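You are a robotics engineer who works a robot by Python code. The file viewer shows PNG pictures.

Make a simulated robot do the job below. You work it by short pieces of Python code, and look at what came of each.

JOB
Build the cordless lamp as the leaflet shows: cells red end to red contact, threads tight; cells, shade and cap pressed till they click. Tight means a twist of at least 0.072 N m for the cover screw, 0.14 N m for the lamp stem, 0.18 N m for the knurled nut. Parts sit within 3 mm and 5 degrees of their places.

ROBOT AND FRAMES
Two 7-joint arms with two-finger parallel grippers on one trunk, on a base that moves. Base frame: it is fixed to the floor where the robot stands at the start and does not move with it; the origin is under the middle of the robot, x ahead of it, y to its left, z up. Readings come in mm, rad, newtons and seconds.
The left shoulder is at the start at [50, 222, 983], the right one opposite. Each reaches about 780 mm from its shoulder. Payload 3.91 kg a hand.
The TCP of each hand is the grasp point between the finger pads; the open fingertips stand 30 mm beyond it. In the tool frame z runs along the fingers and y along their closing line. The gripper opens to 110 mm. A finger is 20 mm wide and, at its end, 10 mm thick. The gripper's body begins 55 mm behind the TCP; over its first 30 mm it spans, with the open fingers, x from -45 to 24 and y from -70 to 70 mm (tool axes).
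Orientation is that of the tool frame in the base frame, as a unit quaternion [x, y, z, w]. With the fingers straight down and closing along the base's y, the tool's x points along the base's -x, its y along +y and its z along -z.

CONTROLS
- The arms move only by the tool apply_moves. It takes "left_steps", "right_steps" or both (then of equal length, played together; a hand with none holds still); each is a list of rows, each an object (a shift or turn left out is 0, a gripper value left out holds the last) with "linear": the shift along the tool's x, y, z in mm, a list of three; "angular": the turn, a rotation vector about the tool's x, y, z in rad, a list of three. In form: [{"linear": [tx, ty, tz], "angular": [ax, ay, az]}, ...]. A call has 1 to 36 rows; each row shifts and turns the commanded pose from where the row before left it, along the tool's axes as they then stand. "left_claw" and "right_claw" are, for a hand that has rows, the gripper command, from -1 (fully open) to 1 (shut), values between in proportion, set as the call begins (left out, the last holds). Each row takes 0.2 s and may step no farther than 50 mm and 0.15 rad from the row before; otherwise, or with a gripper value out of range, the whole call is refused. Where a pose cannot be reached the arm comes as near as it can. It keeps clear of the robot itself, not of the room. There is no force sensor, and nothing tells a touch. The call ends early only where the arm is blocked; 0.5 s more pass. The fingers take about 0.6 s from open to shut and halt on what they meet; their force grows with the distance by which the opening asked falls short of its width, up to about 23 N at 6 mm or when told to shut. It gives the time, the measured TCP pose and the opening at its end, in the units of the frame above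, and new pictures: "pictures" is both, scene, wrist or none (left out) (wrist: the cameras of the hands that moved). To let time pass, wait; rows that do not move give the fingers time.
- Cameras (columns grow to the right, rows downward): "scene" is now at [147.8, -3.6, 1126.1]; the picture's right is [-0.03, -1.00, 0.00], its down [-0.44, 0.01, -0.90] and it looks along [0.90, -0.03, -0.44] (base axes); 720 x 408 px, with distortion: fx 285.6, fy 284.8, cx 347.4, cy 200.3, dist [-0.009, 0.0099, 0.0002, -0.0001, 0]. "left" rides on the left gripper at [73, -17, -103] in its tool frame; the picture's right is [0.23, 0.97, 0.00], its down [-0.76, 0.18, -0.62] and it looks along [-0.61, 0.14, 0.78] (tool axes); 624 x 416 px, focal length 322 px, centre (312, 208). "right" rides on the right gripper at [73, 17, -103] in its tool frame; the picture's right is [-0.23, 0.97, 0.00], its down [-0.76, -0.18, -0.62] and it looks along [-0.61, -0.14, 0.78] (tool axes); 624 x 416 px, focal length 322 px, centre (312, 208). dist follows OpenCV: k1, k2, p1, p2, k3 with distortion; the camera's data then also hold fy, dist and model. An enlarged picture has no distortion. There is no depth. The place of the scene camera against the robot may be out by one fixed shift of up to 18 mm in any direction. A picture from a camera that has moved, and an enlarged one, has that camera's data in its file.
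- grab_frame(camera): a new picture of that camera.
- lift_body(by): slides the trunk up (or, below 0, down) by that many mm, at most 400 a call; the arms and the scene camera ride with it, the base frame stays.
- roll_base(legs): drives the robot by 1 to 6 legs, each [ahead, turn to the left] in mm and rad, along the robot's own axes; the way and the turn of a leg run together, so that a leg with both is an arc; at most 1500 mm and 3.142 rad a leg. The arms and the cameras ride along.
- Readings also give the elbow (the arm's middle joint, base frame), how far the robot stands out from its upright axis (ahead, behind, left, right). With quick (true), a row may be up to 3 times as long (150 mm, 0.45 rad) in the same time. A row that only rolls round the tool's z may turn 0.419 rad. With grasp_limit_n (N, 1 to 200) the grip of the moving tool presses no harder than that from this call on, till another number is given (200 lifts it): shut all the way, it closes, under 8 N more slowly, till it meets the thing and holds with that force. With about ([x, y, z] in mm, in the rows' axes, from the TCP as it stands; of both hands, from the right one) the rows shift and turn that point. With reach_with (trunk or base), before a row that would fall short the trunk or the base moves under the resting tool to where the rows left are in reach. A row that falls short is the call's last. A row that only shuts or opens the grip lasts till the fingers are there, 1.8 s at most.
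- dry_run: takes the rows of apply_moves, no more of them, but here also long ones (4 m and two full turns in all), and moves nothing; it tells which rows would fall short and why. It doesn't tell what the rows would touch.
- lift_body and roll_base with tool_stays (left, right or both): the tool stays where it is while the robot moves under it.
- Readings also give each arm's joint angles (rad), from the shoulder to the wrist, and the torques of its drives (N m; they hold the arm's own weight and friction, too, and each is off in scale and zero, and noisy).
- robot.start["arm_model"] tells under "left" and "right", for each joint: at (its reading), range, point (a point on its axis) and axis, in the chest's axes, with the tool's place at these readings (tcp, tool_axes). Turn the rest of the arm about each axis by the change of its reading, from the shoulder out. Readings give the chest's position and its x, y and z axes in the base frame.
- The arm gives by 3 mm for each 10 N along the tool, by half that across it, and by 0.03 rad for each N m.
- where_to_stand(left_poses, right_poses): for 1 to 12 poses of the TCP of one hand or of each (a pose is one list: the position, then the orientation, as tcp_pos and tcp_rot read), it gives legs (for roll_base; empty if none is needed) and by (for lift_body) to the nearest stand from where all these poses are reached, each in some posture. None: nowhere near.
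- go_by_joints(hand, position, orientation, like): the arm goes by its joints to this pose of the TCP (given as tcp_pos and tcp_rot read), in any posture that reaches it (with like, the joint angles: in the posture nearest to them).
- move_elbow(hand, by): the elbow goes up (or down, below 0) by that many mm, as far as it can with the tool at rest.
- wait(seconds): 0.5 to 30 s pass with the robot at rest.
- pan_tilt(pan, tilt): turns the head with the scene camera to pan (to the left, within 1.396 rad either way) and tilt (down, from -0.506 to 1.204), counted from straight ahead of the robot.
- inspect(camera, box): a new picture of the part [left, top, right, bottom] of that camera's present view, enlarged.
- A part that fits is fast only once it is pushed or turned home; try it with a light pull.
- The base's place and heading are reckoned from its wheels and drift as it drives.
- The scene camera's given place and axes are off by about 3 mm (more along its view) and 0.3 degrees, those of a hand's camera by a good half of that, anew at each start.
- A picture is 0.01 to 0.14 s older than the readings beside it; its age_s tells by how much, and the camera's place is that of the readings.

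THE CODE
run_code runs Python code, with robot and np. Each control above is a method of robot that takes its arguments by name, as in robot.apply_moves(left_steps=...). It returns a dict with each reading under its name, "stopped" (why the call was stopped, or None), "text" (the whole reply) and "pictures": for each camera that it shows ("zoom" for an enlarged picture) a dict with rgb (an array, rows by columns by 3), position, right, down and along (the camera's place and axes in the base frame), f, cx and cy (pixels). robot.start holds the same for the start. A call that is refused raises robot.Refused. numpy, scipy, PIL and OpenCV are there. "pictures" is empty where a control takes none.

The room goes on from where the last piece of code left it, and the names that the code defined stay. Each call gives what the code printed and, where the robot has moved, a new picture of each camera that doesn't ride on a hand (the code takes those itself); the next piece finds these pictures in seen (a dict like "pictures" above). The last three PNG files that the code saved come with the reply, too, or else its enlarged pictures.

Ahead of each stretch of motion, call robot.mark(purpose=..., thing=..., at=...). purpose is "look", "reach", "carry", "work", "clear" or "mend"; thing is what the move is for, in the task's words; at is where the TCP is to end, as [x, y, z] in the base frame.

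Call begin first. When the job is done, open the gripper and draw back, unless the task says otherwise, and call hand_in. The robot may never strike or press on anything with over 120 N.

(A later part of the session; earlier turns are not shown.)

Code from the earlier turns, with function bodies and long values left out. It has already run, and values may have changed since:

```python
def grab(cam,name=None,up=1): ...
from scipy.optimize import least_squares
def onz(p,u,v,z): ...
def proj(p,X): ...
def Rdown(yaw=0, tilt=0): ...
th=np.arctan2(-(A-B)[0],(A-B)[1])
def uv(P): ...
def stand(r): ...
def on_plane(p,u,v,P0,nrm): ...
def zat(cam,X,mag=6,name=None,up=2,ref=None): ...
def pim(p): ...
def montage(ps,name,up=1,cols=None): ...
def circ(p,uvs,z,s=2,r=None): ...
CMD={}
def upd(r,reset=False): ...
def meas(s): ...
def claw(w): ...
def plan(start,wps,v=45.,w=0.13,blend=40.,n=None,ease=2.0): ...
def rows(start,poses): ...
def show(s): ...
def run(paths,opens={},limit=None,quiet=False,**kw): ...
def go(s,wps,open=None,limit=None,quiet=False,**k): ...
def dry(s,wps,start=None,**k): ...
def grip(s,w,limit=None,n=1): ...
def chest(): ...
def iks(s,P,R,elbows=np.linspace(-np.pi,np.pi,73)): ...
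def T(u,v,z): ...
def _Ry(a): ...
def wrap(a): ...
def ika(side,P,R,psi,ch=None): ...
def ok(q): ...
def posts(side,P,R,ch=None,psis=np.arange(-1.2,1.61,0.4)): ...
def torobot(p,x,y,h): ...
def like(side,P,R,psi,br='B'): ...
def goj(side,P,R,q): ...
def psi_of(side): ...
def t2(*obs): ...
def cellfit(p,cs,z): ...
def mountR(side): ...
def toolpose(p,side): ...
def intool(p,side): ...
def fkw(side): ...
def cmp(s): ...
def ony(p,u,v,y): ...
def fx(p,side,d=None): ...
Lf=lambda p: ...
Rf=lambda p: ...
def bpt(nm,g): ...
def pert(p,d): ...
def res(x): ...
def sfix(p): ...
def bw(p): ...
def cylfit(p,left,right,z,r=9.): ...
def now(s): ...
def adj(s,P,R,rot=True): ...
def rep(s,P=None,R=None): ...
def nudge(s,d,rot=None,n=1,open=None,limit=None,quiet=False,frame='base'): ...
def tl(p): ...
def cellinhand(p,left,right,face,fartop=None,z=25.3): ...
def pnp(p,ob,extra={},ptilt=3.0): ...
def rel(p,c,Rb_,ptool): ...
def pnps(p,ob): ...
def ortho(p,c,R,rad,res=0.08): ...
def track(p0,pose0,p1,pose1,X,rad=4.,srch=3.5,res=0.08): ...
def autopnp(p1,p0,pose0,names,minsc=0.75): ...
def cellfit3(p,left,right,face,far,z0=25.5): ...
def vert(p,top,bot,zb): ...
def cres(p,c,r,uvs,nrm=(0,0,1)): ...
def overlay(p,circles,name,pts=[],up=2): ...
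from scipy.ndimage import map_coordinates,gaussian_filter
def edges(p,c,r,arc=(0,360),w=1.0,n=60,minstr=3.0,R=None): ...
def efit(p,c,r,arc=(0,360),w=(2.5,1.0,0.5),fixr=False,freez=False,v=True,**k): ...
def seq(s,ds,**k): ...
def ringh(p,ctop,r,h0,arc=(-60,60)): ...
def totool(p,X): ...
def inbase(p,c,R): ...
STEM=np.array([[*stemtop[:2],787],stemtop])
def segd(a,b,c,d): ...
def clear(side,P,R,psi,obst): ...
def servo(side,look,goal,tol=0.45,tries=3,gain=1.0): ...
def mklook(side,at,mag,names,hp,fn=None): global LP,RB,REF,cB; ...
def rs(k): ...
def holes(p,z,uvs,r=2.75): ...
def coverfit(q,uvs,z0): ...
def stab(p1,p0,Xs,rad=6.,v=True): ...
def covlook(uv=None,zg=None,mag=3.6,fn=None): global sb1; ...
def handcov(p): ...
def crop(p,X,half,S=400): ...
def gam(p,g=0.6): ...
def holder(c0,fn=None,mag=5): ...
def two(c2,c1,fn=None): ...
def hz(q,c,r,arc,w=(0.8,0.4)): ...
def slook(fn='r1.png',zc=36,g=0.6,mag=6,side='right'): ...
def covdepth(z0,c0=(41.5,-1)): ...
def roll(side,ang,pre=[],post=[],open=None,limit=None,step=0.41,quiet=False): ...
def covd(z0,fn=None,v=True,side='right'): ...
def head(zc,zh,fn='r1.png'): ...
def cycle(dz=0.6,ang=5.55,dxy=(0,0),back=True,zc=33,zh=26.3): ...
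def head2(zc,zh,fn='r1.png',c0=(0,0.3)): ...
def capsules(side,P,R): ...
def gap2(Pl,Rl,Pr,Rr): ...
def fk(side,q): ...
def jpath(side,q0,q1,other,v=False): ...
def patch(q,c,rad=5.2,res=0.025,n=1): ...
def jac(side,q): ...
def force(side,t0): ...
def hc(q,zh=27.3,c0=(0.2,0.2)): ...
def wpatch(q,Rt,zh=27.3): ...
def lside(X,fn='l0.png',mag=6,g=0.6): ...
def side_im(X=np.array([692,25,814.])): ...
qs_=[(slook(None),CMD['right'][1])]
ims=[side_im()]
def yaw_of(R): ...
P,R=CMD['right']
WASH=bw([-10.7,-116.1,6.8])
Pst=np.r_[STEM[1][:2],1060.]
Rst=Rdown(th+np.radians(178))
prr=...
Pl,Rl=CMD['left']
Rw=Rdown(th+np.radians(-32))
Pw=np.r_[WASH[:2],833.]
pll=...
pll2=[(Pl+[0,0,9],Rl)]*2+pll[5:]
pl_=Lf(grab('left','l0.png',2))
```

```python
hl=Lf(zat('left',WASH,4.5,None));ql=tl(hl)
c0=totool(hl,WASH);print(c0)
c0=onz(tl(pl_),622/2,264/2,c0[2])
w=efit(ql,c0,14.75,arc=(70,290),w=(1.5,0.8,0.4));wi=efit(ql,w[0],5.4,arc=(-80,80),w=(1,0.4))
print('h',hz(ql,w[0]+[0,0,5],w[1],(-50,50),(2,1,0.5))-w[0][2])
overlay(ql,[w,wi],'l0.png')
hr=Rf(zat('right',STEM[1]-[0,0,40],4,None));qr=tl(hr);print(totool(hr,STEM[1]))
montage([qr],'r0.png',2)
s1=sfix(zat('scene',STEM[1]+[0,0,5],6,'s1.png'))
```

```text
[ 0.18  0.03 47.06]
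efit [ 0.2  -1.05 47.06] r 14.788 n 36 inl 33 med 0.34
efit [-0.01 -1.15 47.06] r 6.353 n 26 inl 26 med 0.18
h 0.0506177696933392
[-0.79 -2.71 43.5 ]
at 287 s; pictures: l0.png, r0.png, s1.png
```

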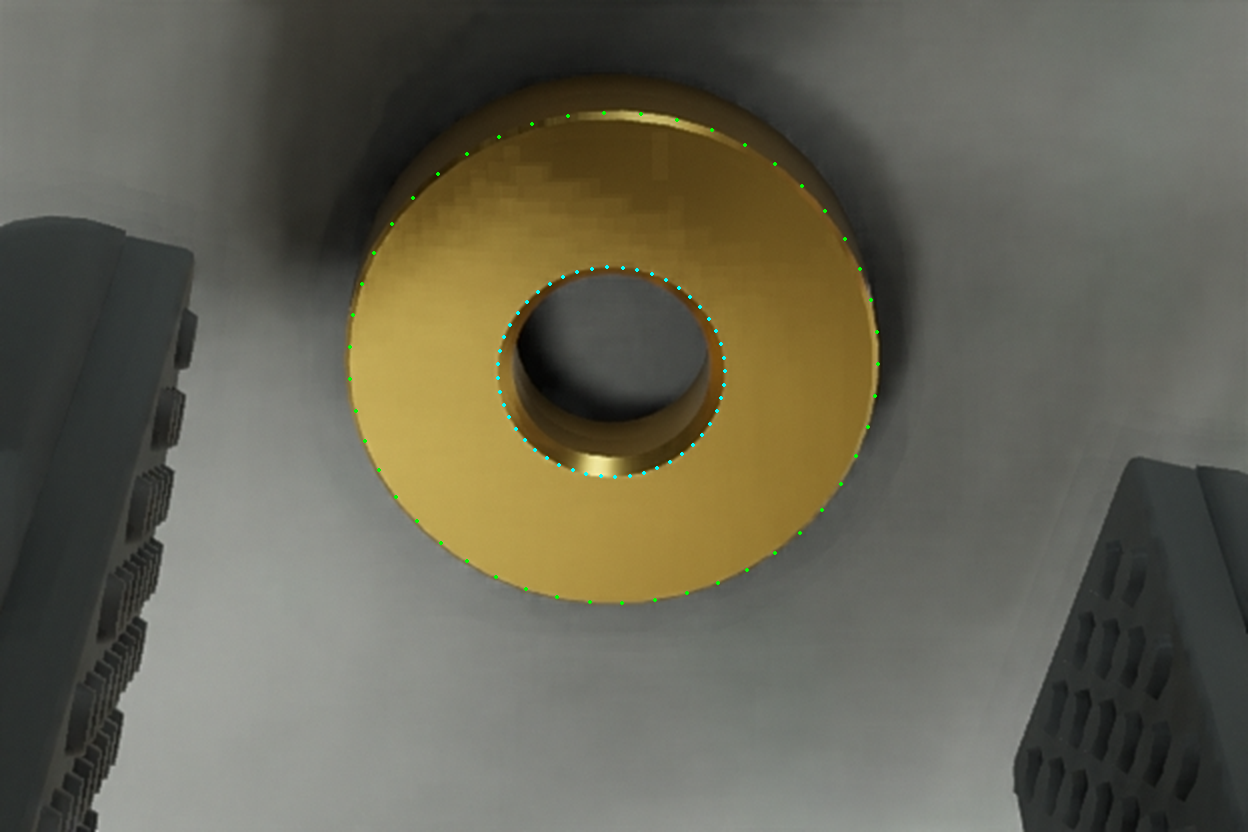

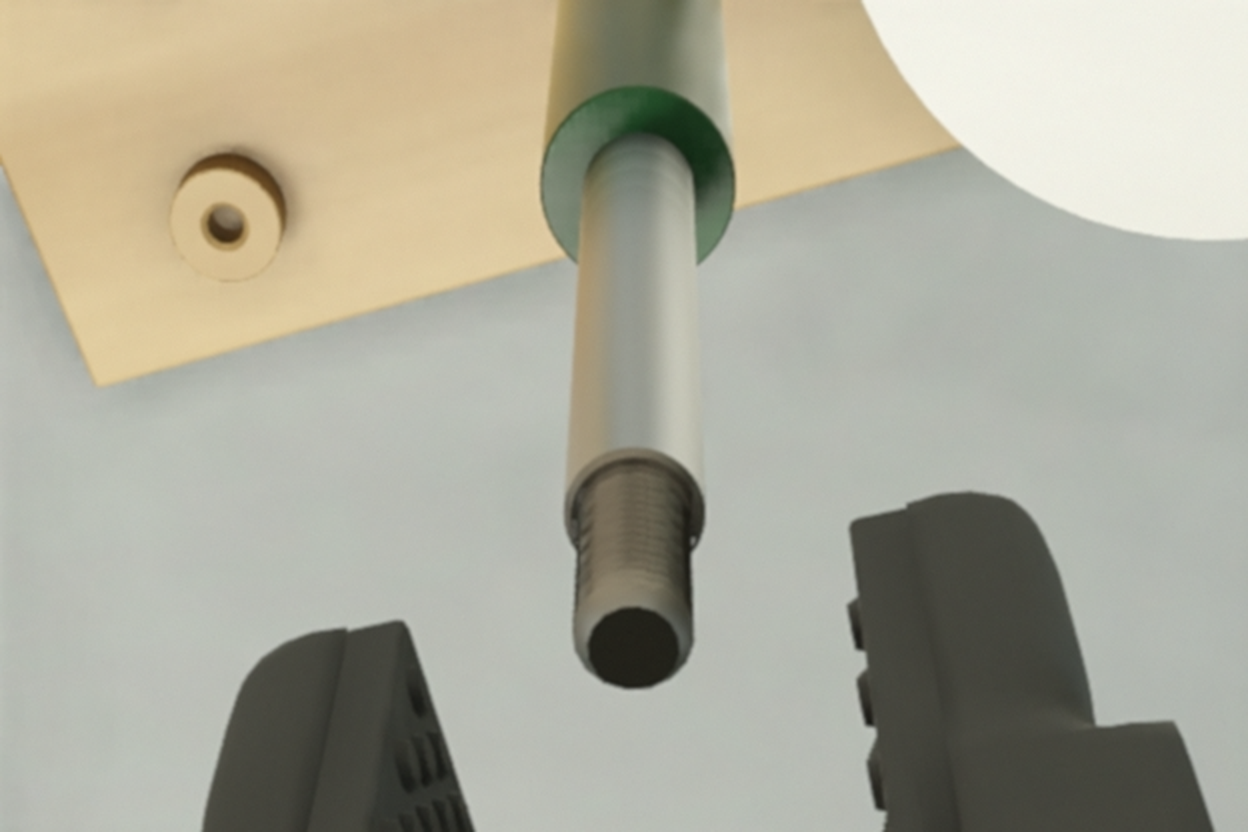

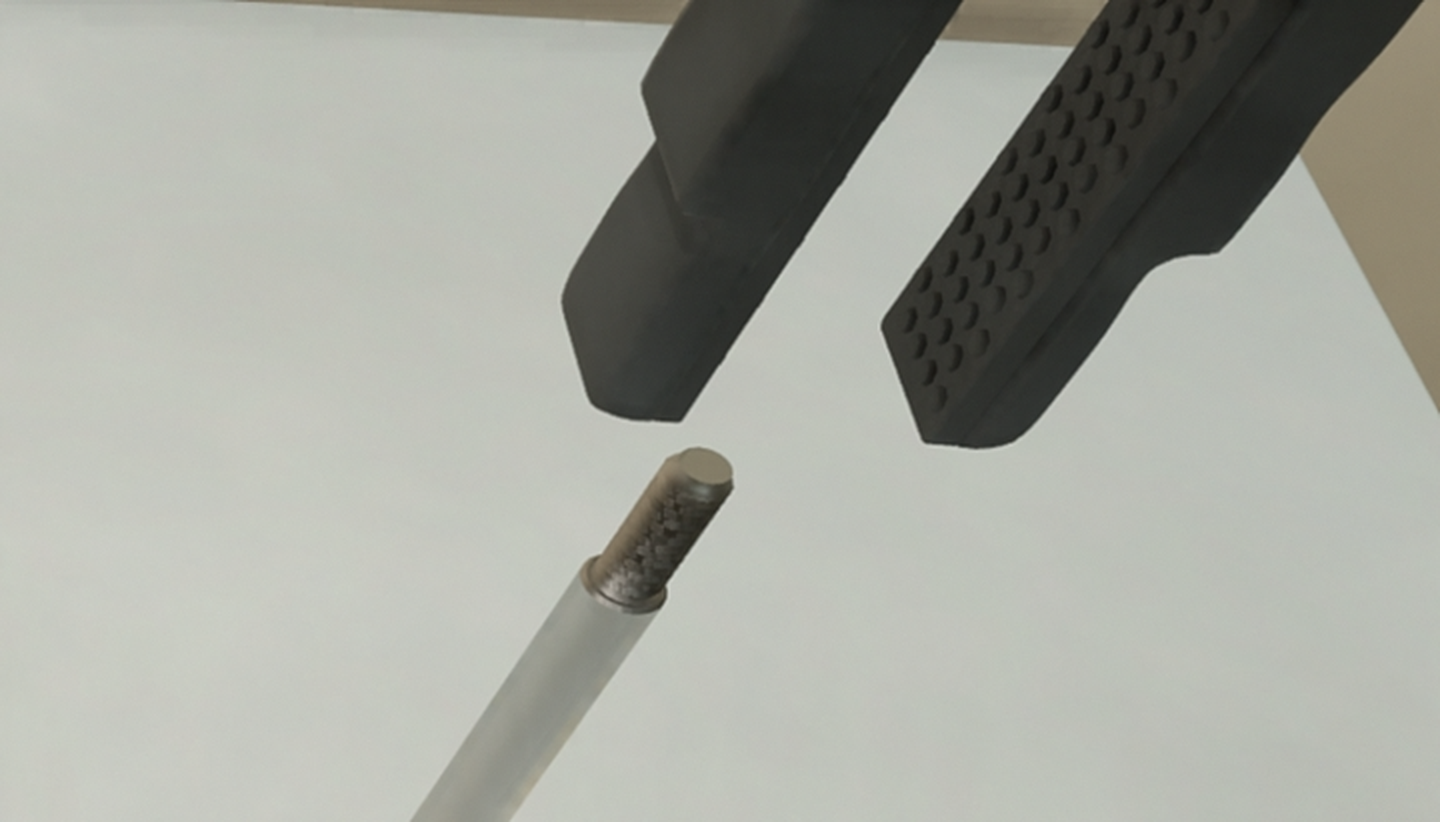

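```python
def scene_in_tool(s,side,pts,v=True):
    """scene picture s in the tool frame; shifted so that known tool points match the picked pixels"""
    P,R=meas(side);q=dict(s);q['tool']=(P,R);q=tl(q)
    def mk(d): r=dict(q);r['position']=q['position']+d;return r
    f=least_squares(lambda d:np.r_[np.concatenate([proj(mk(d),np.array(X,float))*2-U for X,U in pts]),d/2.5],np.zeros(3))
    if v: print('shift',f.x,'res',np.round(f.fun[:-3],1))
    return mk(f.x)
sq=scene_in_tool(s1,'right',[((9.7,13.1,30),(882,325)),((-9.7,13.1,30),(922,442)),((-9.7,-13.1,30),(682,420))])
X,e=t2((sq,706,467),(qr,633,648));print('top',X,e)
X2,e=t2((sq,624,585),(qr,635,514));print('shoulder',X2,e)
g=efit(qr,onz(qr,638/2,183/2,X[2]+95),9,arc=(-120,120),w=(1,0.5));print(qr['position']+(g[0]-qr['position'])*9/g[1])
hb=tl(Rf(zat('right',STEM[0]+[0,0,30],6,'r0.png')))
```

```text
shift [-4.93 -2.78 -4.46] res [-1.7 -2.5  2.5 -0.  -0.9  2.5]
top [-1.93 -2.35 43.55] [0.1, 0.1]
shoulder [-1.88 -2.44 63.75] [0.2, 0.2]
efit [ -3.41  -2.89 138.55] r 9.157 n 40 inl 40 med 0.34
[ -2.11  -2.56 134.36]
at 287 s; pictures: r0.png
```

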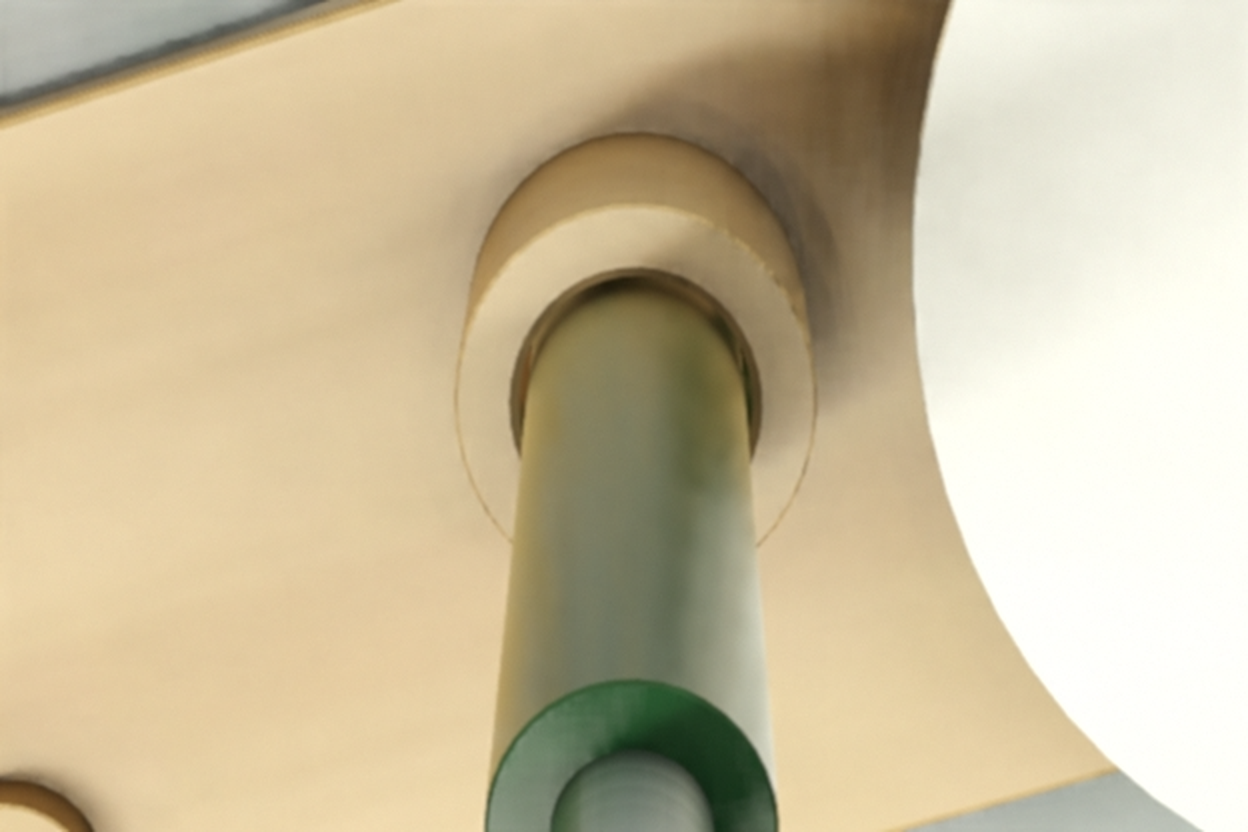

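```python
P,R=CMD['right'];Pl,Rl=CMD['left']
prr=plan(CMD['right'],[(P+R.apply([-1.8,-2.3,12]),R),(P+R.apply([-1.9,-2.4,85]),R)],v=25,blend=8)
pll=plan(CMD['left'],[(Pl+Rl.apply([0.1,-1.0,22.0]),Rl)],n=4)
run({'right':prr,'left':pll})
hl=Lf(zat('left',CMD['left'][0]-[0,0,27],4,None));ql=tl(hl)
w=efit(ql,[0,0,25],14.75,arc=[(120,240),(-60,60)],w=(1.5,0.8,0.4));wi=efit(ql,w[0],6.35,arc=(-80,80),w=(1,0.4))
overlay(ql,[w,wi],'l0.png')
pr=Rf(grab('right','r0.png',2))
s1=sfix(zat('scene',STEM[1]-[0,0,45],4,'s1.png'))
```

```text
right tcp [ 701.  -256.1  974.2] err [ 0.16 -2.26 -0.8 ] rot err(mrad) [-3.95  0.61  4.12] open 24.5 q [ 1.4   1.31 -1.55  2.11  1.45 -1.47 -2.01] tau [ 6.86  1.73  6.01  0.69 -0.21  0.11 -0.06] elbow [ 493.4 -451.4 1196.6]
left tcp [570.   26.9 810.8] err [-0.38  0.48 -0.2 ] rot err(mrad) [-0.   -0.   -0.84] open 45.7 q [ 0.36  0.14 -1.25  1.9   0.4  -1.86  0.49] tau [ 4.74 -2.51  1.21  4.62 -0.05 -0.1   0.06] elbow [494.6 300.6 935.6]
efit [-0.61  0.88 25.  ] r 14.849 n 40 inl 33 med 0.47
efit [-1.35  0.96 25.  ] r 6.489 n 26 inl 14 med 1.28
at 288 s; pictures: scene, l0.png, r0.png, s1.png
```

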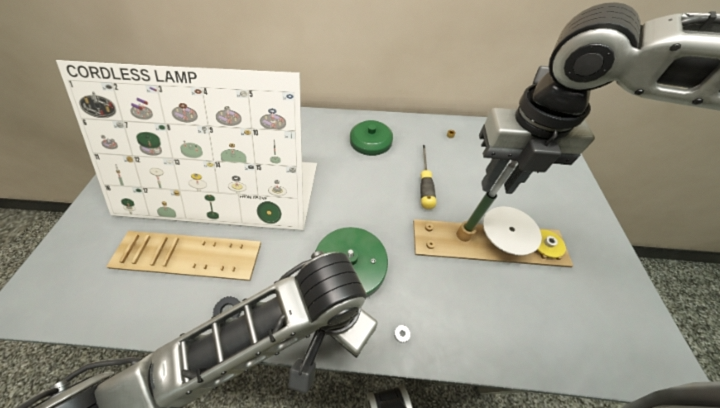

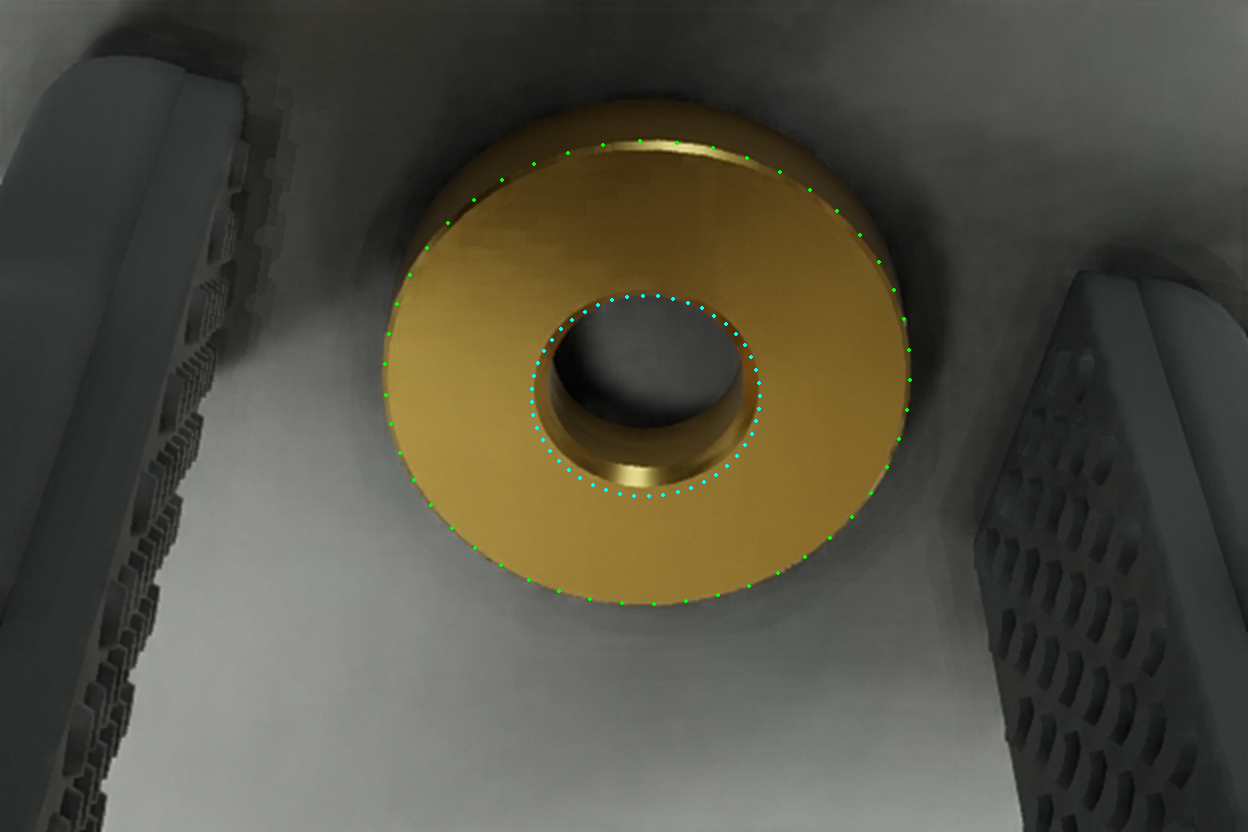

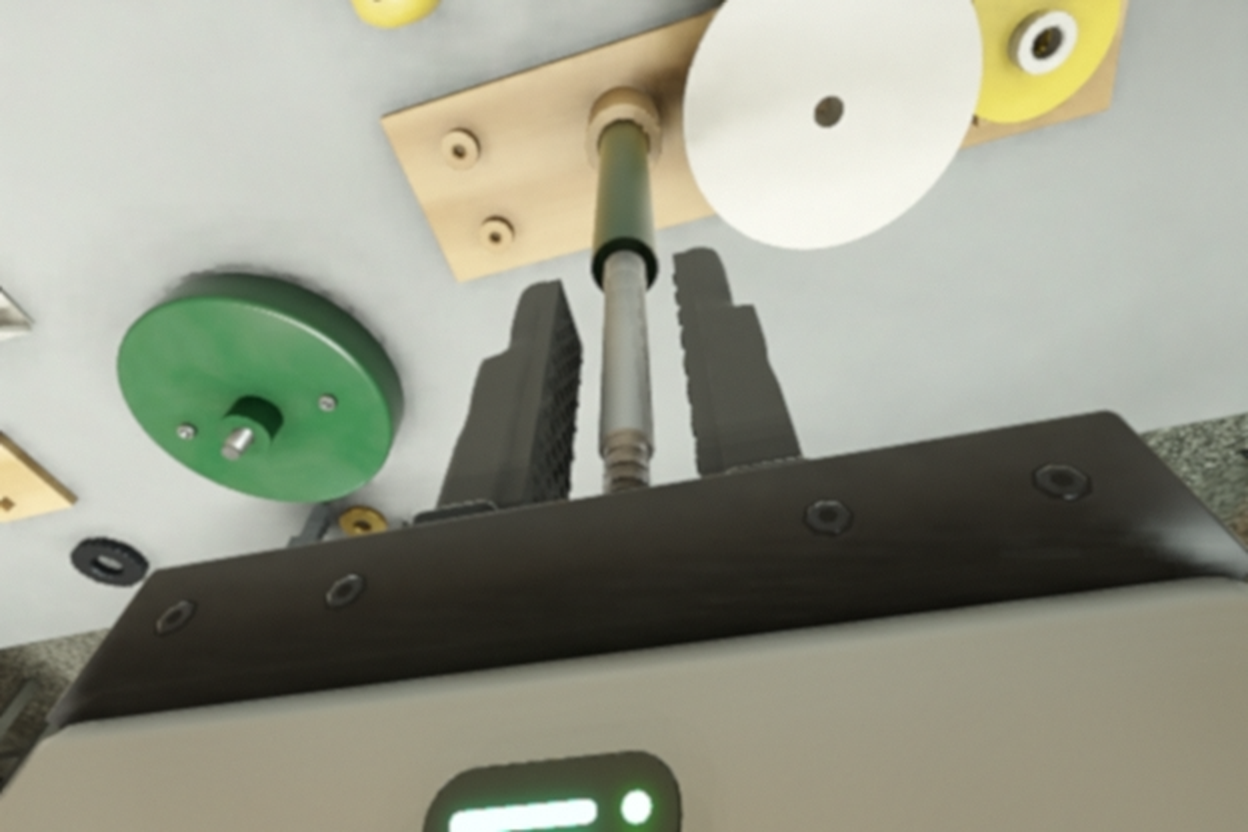

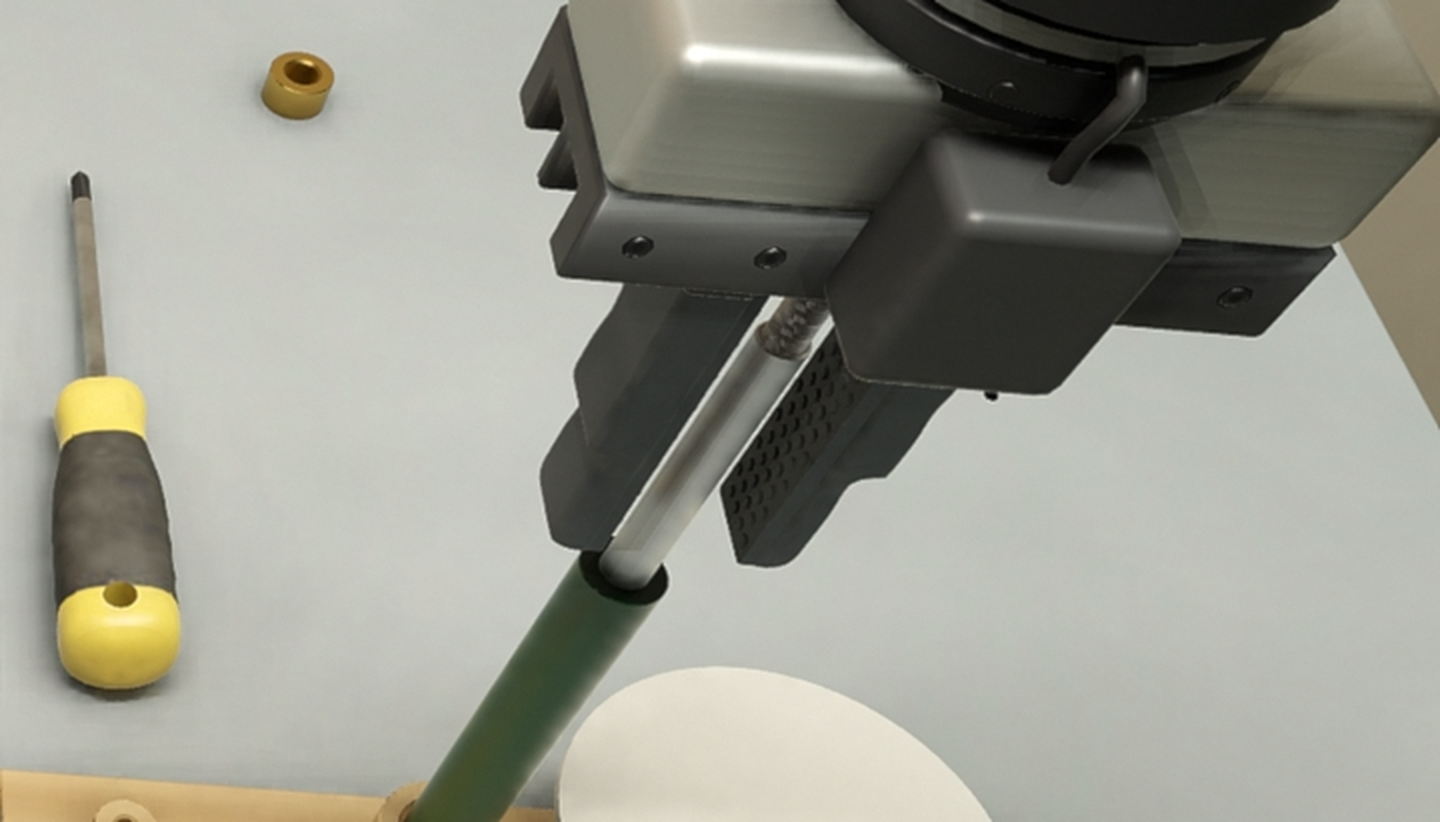

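```python
def stem_in_hand(zg,fn='r0.png',c0=(0,0)):
    P,R=CMD['right']
    qa=tl(Rf(zat('right',P+R.apply([0,0,zg]),6,None)));g=efit(qa,[*c0,zg],9,arc=(-125,125),w=(1.6,0.8,0.4),v=False)
    qb=tl(Rf(zat('right',P+R.apply([0,0,zg-70.7]),6,None)));s=efit(qb,[*g[0][:2],zg-70.7],5,arc=(-110,110),w=(1.2,0.6,0.3),v=False)
    o=qa['position'];print('green top',g[0],round(g[1],3),'by radius',o+(g[0]-o)*9/g[1],'| shoulder',s[0],round(s[1],3),'by radius',o+(s[0]-o)*5/s[1])
    if fn: montage([overlay(qa,[g],None,up=1),overlay(qb,[s],None,up=1)],fn)
    return g,s
g,s=stem_in_hand(48.3)
sq=scene_in_tool(s1,'right',[((9.7,13.1,30),(720,485)),((-9.7,13.1,30),(738,562)),((-9.7,-13.1,30),(609,549))])
qa=tl(pr);U=proj(qa,g[0])*2;print(t2((sq,624,576),(qa,*U)));U=proj(qa,s[0])*2;print(t2((sq,783,339),(qa,*U)))
```

```text
green top [-0.18 -0.1  48.3 ] 8.975 by radius [-0.38 -0.15 48.73] | shoulder [ -0.7    0.03 -22.4 ] 4.695 by radius [ -5.45  -1.06 -16.96]
shift [-4.59 -2.32 -3.64] res [ 1.9  0.9  2.5 -0.6 -4.5 -0.2]
(array([-0.58, -0.26, 49.24]), [0.08, 0.08])
(array([ -0.25,  -0.12, -22.75]), [0.25, 0.25])
at 288 s; pictures: r0.png
```

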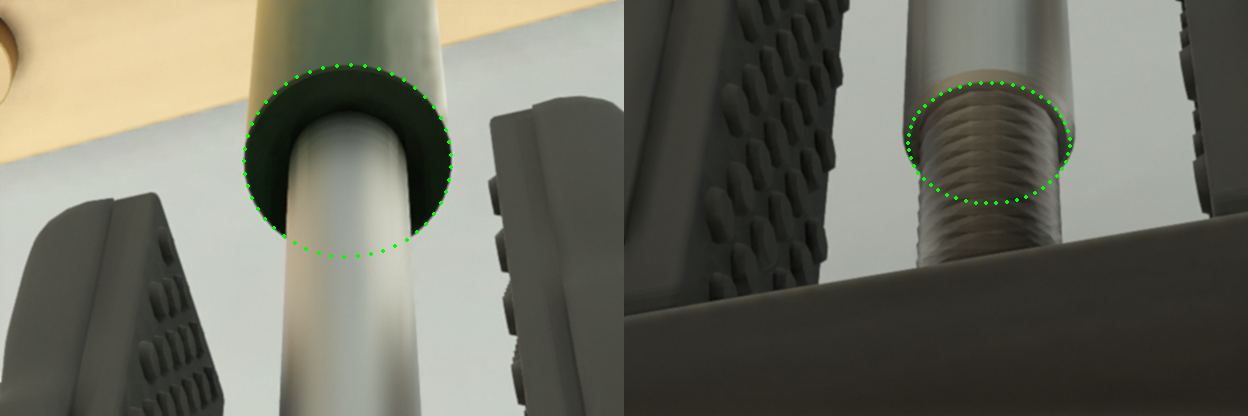

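```python
Pl,Rl=CMD['left']
run({'left':[(Pl+Rl.apply([-0.4,0.5,0]),Rl)],'right':[CMD['right']]},{'left':0,'right':0},limit=25)
hl=Lf(zat('left',CMD['left'][0]-[0,0,27],4,None));ql=tl(hl)
w=efit(ql,[0,0,25],14.8,arc=[(135,225),(-45,45)],w=(1.5,0.8,0.4));wi=efit(ql,w[0],6.35,arc=(0,360),w=(0.6,0.3))
LC=np.array([680.7,-15.2])
robot.mark(purpose='carry',thing='brass washer',at=[float(LC[0]),float(LC[1]),861.])
Pl,Rl=CMD['left'];Ph=np.r_[LC,881.]
wps=[(Pl+[2,0,62],Rl),(Ph+[-8,3,10],Rl),(Ph,Rl)]
dry('left',wps,v=25,blend=25)
```

```text
left tcp [571.5  25.7 810.8] err [ 0.49 -0.76 -0.2 ] rot err(mrad) [-0.   -0.   -0.84] open 29.1 q [ 0.36  0.14 -1.24  1.89  0.4  -1.86  0.49] tau [ 4.79 -3.37  0.95  4.52 -0.06 -0.08  0.06] elbow [493.8 298.9 936.2]
right tcp [ 701.  -256.6  974. ] err [ 0.16 -2.76 -1.  ] rot err(mrad) [4.26 1.37 3.81] open 8.9 q [ 1.4   1.32 -1.55  2.11  1.46 -1.46 -2.01] tau [ 7.59  1.12  6.13  1.08 -0.05  0.07 -0.04] elbow [ 489.5 -452.9 1197.7]
efit [-0.69 -0.21 25.  ] r 14.88 n 28 inl 26 med 0.38
efit [-0.92 -0.19 25.  ] r 6.364 n 52 inl 49 med 0.2
10 every row is in reach
at 289 s; pictures: scene, 897_zoom.png
```

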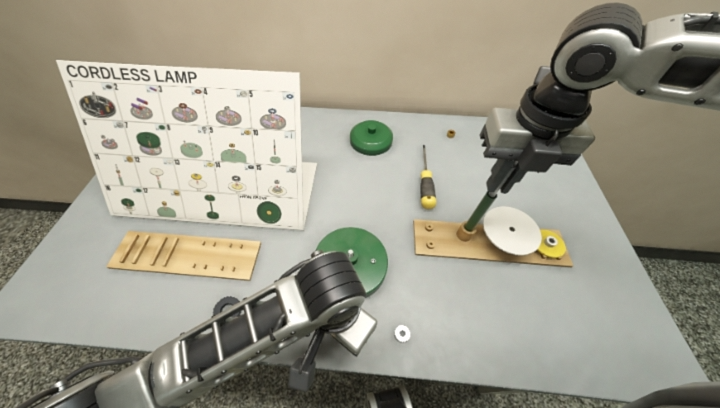

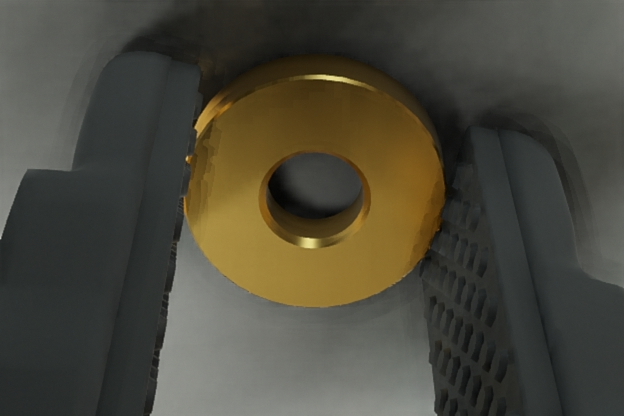

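```python
go('left',wps,v=25,blend=25)
pl_=Lf(grab('left','l0.png',2))
hl=Lf(zat('left',CMD['left'][0]-[0,0,36],3.5,'l1.png'));ql=tl(hl)
wi=efit(ql,wi[0],6.35,arc=(0,360),w=(0.6,0.3))
pr=Rf(zat('right',np.r_[LC,845],5,'r0.png'))
```

```text
left tcp [681.5 -15.3 881.3] err [ 0.8 -0.1  0.3] rot err(mrad) [ 2.64  1.02 -0.84] open 29.1 q [ 0.88  0.02 -1.32  1.59  0.87 -1.77  0.56] tau [ 8.54 -2.34  3.61  3.8  -0.13 -0.03  0.08] elbow [ 615.6  264.5 1028.5]
efit [-0.92 -0.2  25.  ] r 6.358 n 48 inl 48 med 0.2
at 291 s; pictures: scene, l0.png, l1.png, r0.png
```

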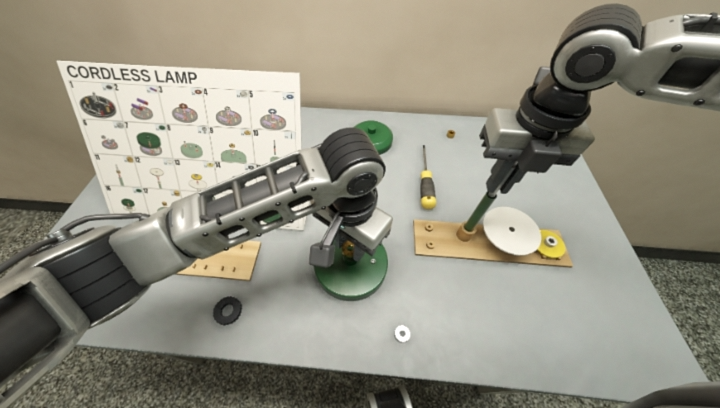

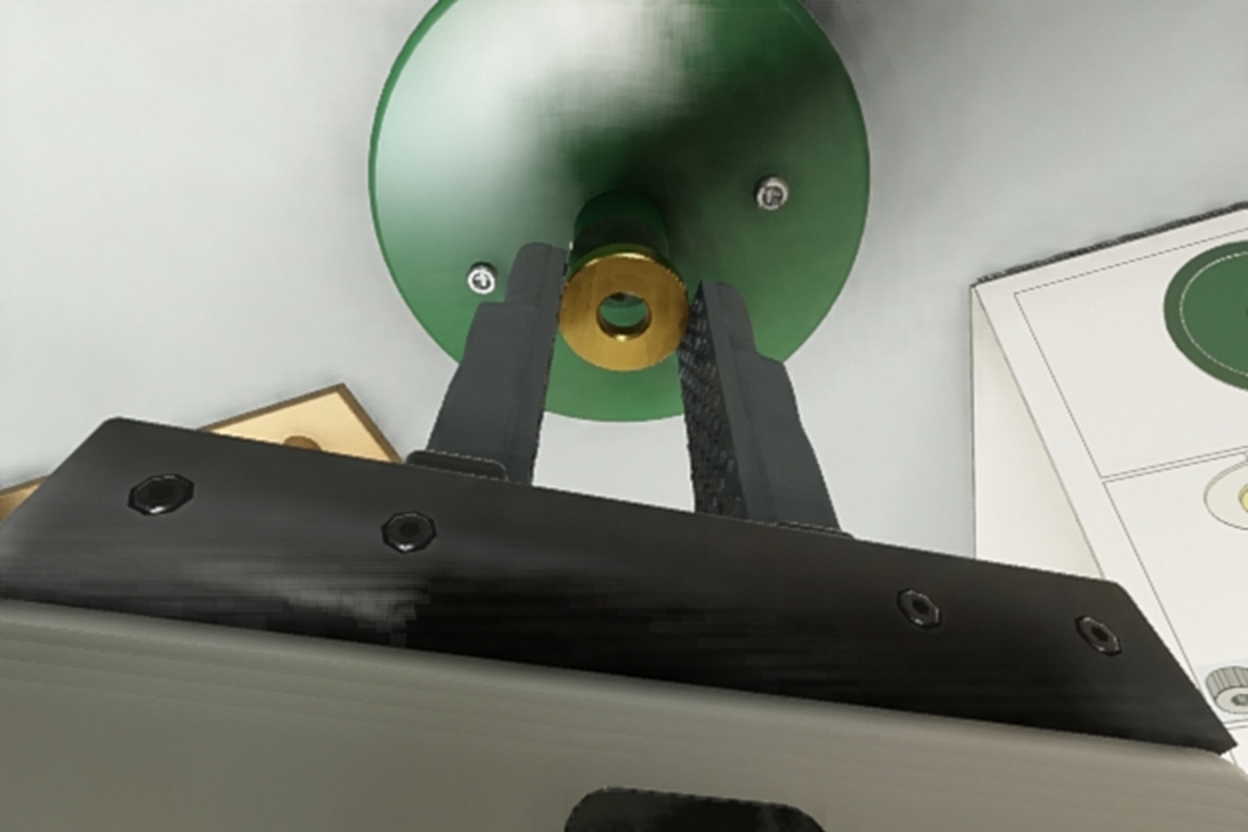

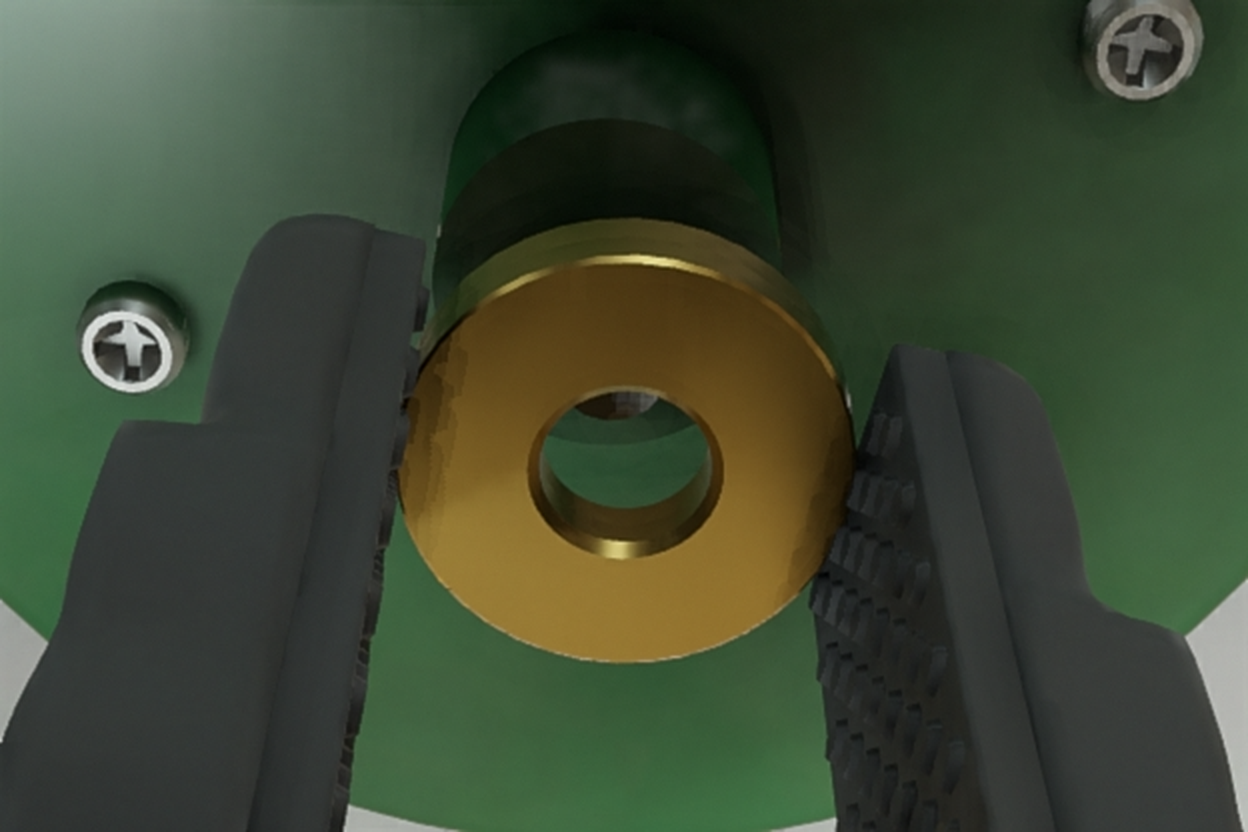

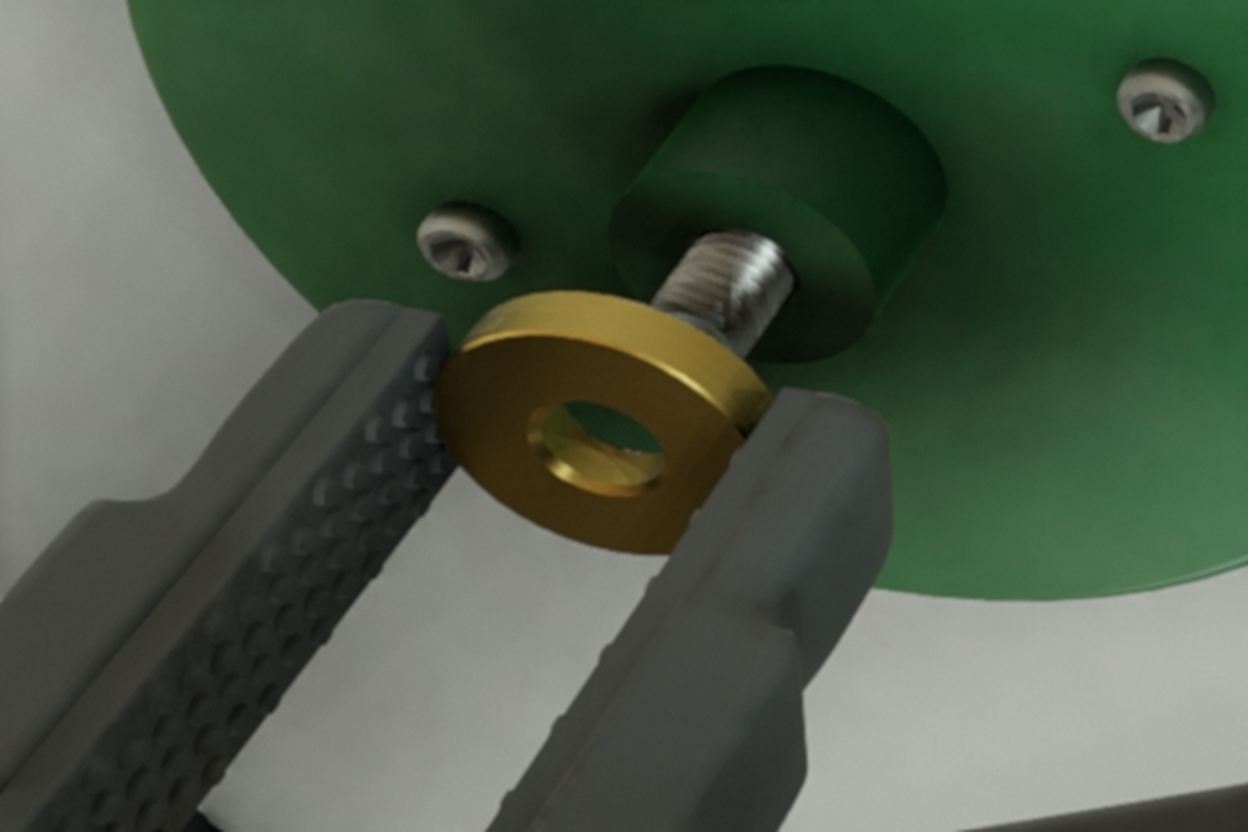

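```python
def axis_by_screws(side,z0,v=True):
    P,R=CMD[side];pw=fx(grab(side),side);H=[]
    for hh in (HR,HL):
        q=tl(fx(zat(side,hh,6,None),side));c=totool(pw,hh);c[2]=z0
        best=None
        img=gaussian_filter(np.asarray(q['rgb']).astype(float),(0.8,0.8,0));a=np.linspace(0,2*np.pi,48,endpoint=False);e=np.c_[np.cos(a),np.sin(a),0*a]
        def sc(c):
            s=0
            for r in (2.93,3.58):
                U0=proj(q,c+e*(r-0.12))-0.5;U1=proj(q,c+e*(r+0.12))-0.5
                g=np.stack([map_coordinates(img[...,k],[U1[:,1],U1[:,0]],order=1)-map_coordinates(img[...,k],[U0[:,1],U0[:,0]],order=1) for k in range(3)],1)
                s+=np.sqrt(np.linalg.norm(g,axis=1)).sum()
            return s
        b=max(((sc(c+[x,y,0]),x,y) for x in np.arange(-3.6,3.61,0.2) for y in np.arange(-3.6,3.61,0.2)))
        b=max(((sc(c+[x,y,0]),x,y) for x in b[1]+np.arange(-.2,.21,0.04) for y in b[2]+np.arange(-.2,.21,0.04)))
        H.append(c+[b[1],b[2],0])
    k=83.9/np.linalg.norm(H[0]-H[1]);o=q['position'];c=o+((H[0]+H[1])/2-o)*k
    if v: print('heads',H,'axis at head height',c)
    return c
HR=np.array([668.3,-55.5,815.]);HL=np.array([693.4,24.6,815.])
A=[onz(ql,127/2,352/2,66),onz(ql,1143/2,52/2,66)];k=83.9/np.linalg.norm(A[0]-A[1]);o=ql['position'];print(A,o+((A[0]+A[1])/2-o)*k)
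c=axis_by_screws('left',66)
# washer depth from its true radius
w=efit(ql,[-0.8,-0.2,25.4],15,arc=(135,225),w=(0.8,0.4),fixr=True)
```

```text
[array([-22.  , -37.37,  66.  ]), array([20.4 , 34.88, 66.  ])] [-0.91 -1.22 66.27]
heads [array([-21.99, -37.35,  66.  ]), array([20.43, 35.07, 66.  ])] axis at head height [-0.75 -1.15 65.93]
efit [-1.01 -0.18 25.4 ] r 15 n 15 inl 15 med 0.14
at 291 s; pictures: 909_zoom.png, 911_zoom.png
```

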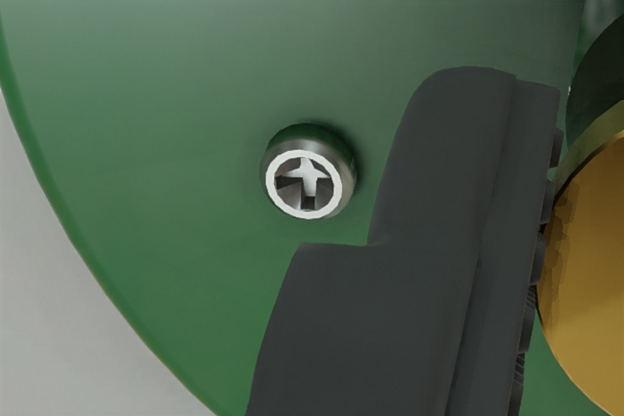

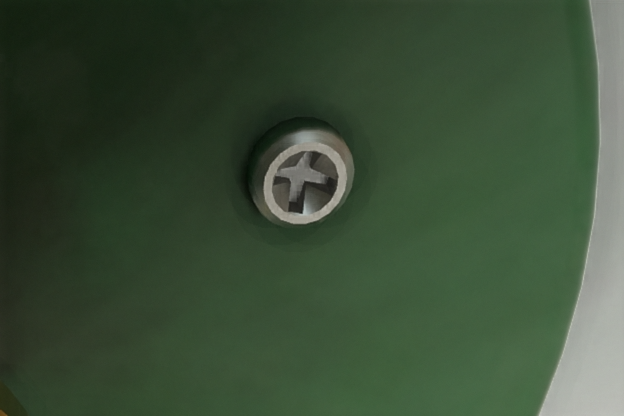

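```python
Rr=CMD['left'][1]
seq('left',[Rr.apply([0.1,-0.9,d]) for d in (3,7,11,16,19.5,21.0)])
hl=Lf(zat('left',CMD['left'][0]-[0,0,28],3.5,'l1.png'));ql=tl(hl)
wi2=efit(ql,wi[0],6.35,arc=(0,360),w=(0.6,0.3))
c=axis_by_screws('left',45)
pr=Rf(zat('right',np.r_[LC,835],5,'r0.png'))
```

```text
left tcp [679.7 -15.1 860.6] err [-0.27  0.63  0.6 ] rot err(mrad) [-0.   -0.    0.99] open 29.1 q [ 0.85  0.02 -1.35  1.56  0.84 -1.72  0.55] tau [ 8.5  -2.35  3.45  3.61 -0.1  -0.06  0.06] elbow [ 610.5  264.1 1019.9]
efit [-0.93 -0.19 25.  ] r 6.352 n 45 inl 44 med 0.19
heads [array([-22.13, -36.16,  45.  ]), array([20.02, 35.91, 45.  ])] axis at head height [-1.4  -0.04 45.72]
at 293 s; pictures: scene, l1.png, r0.png
```

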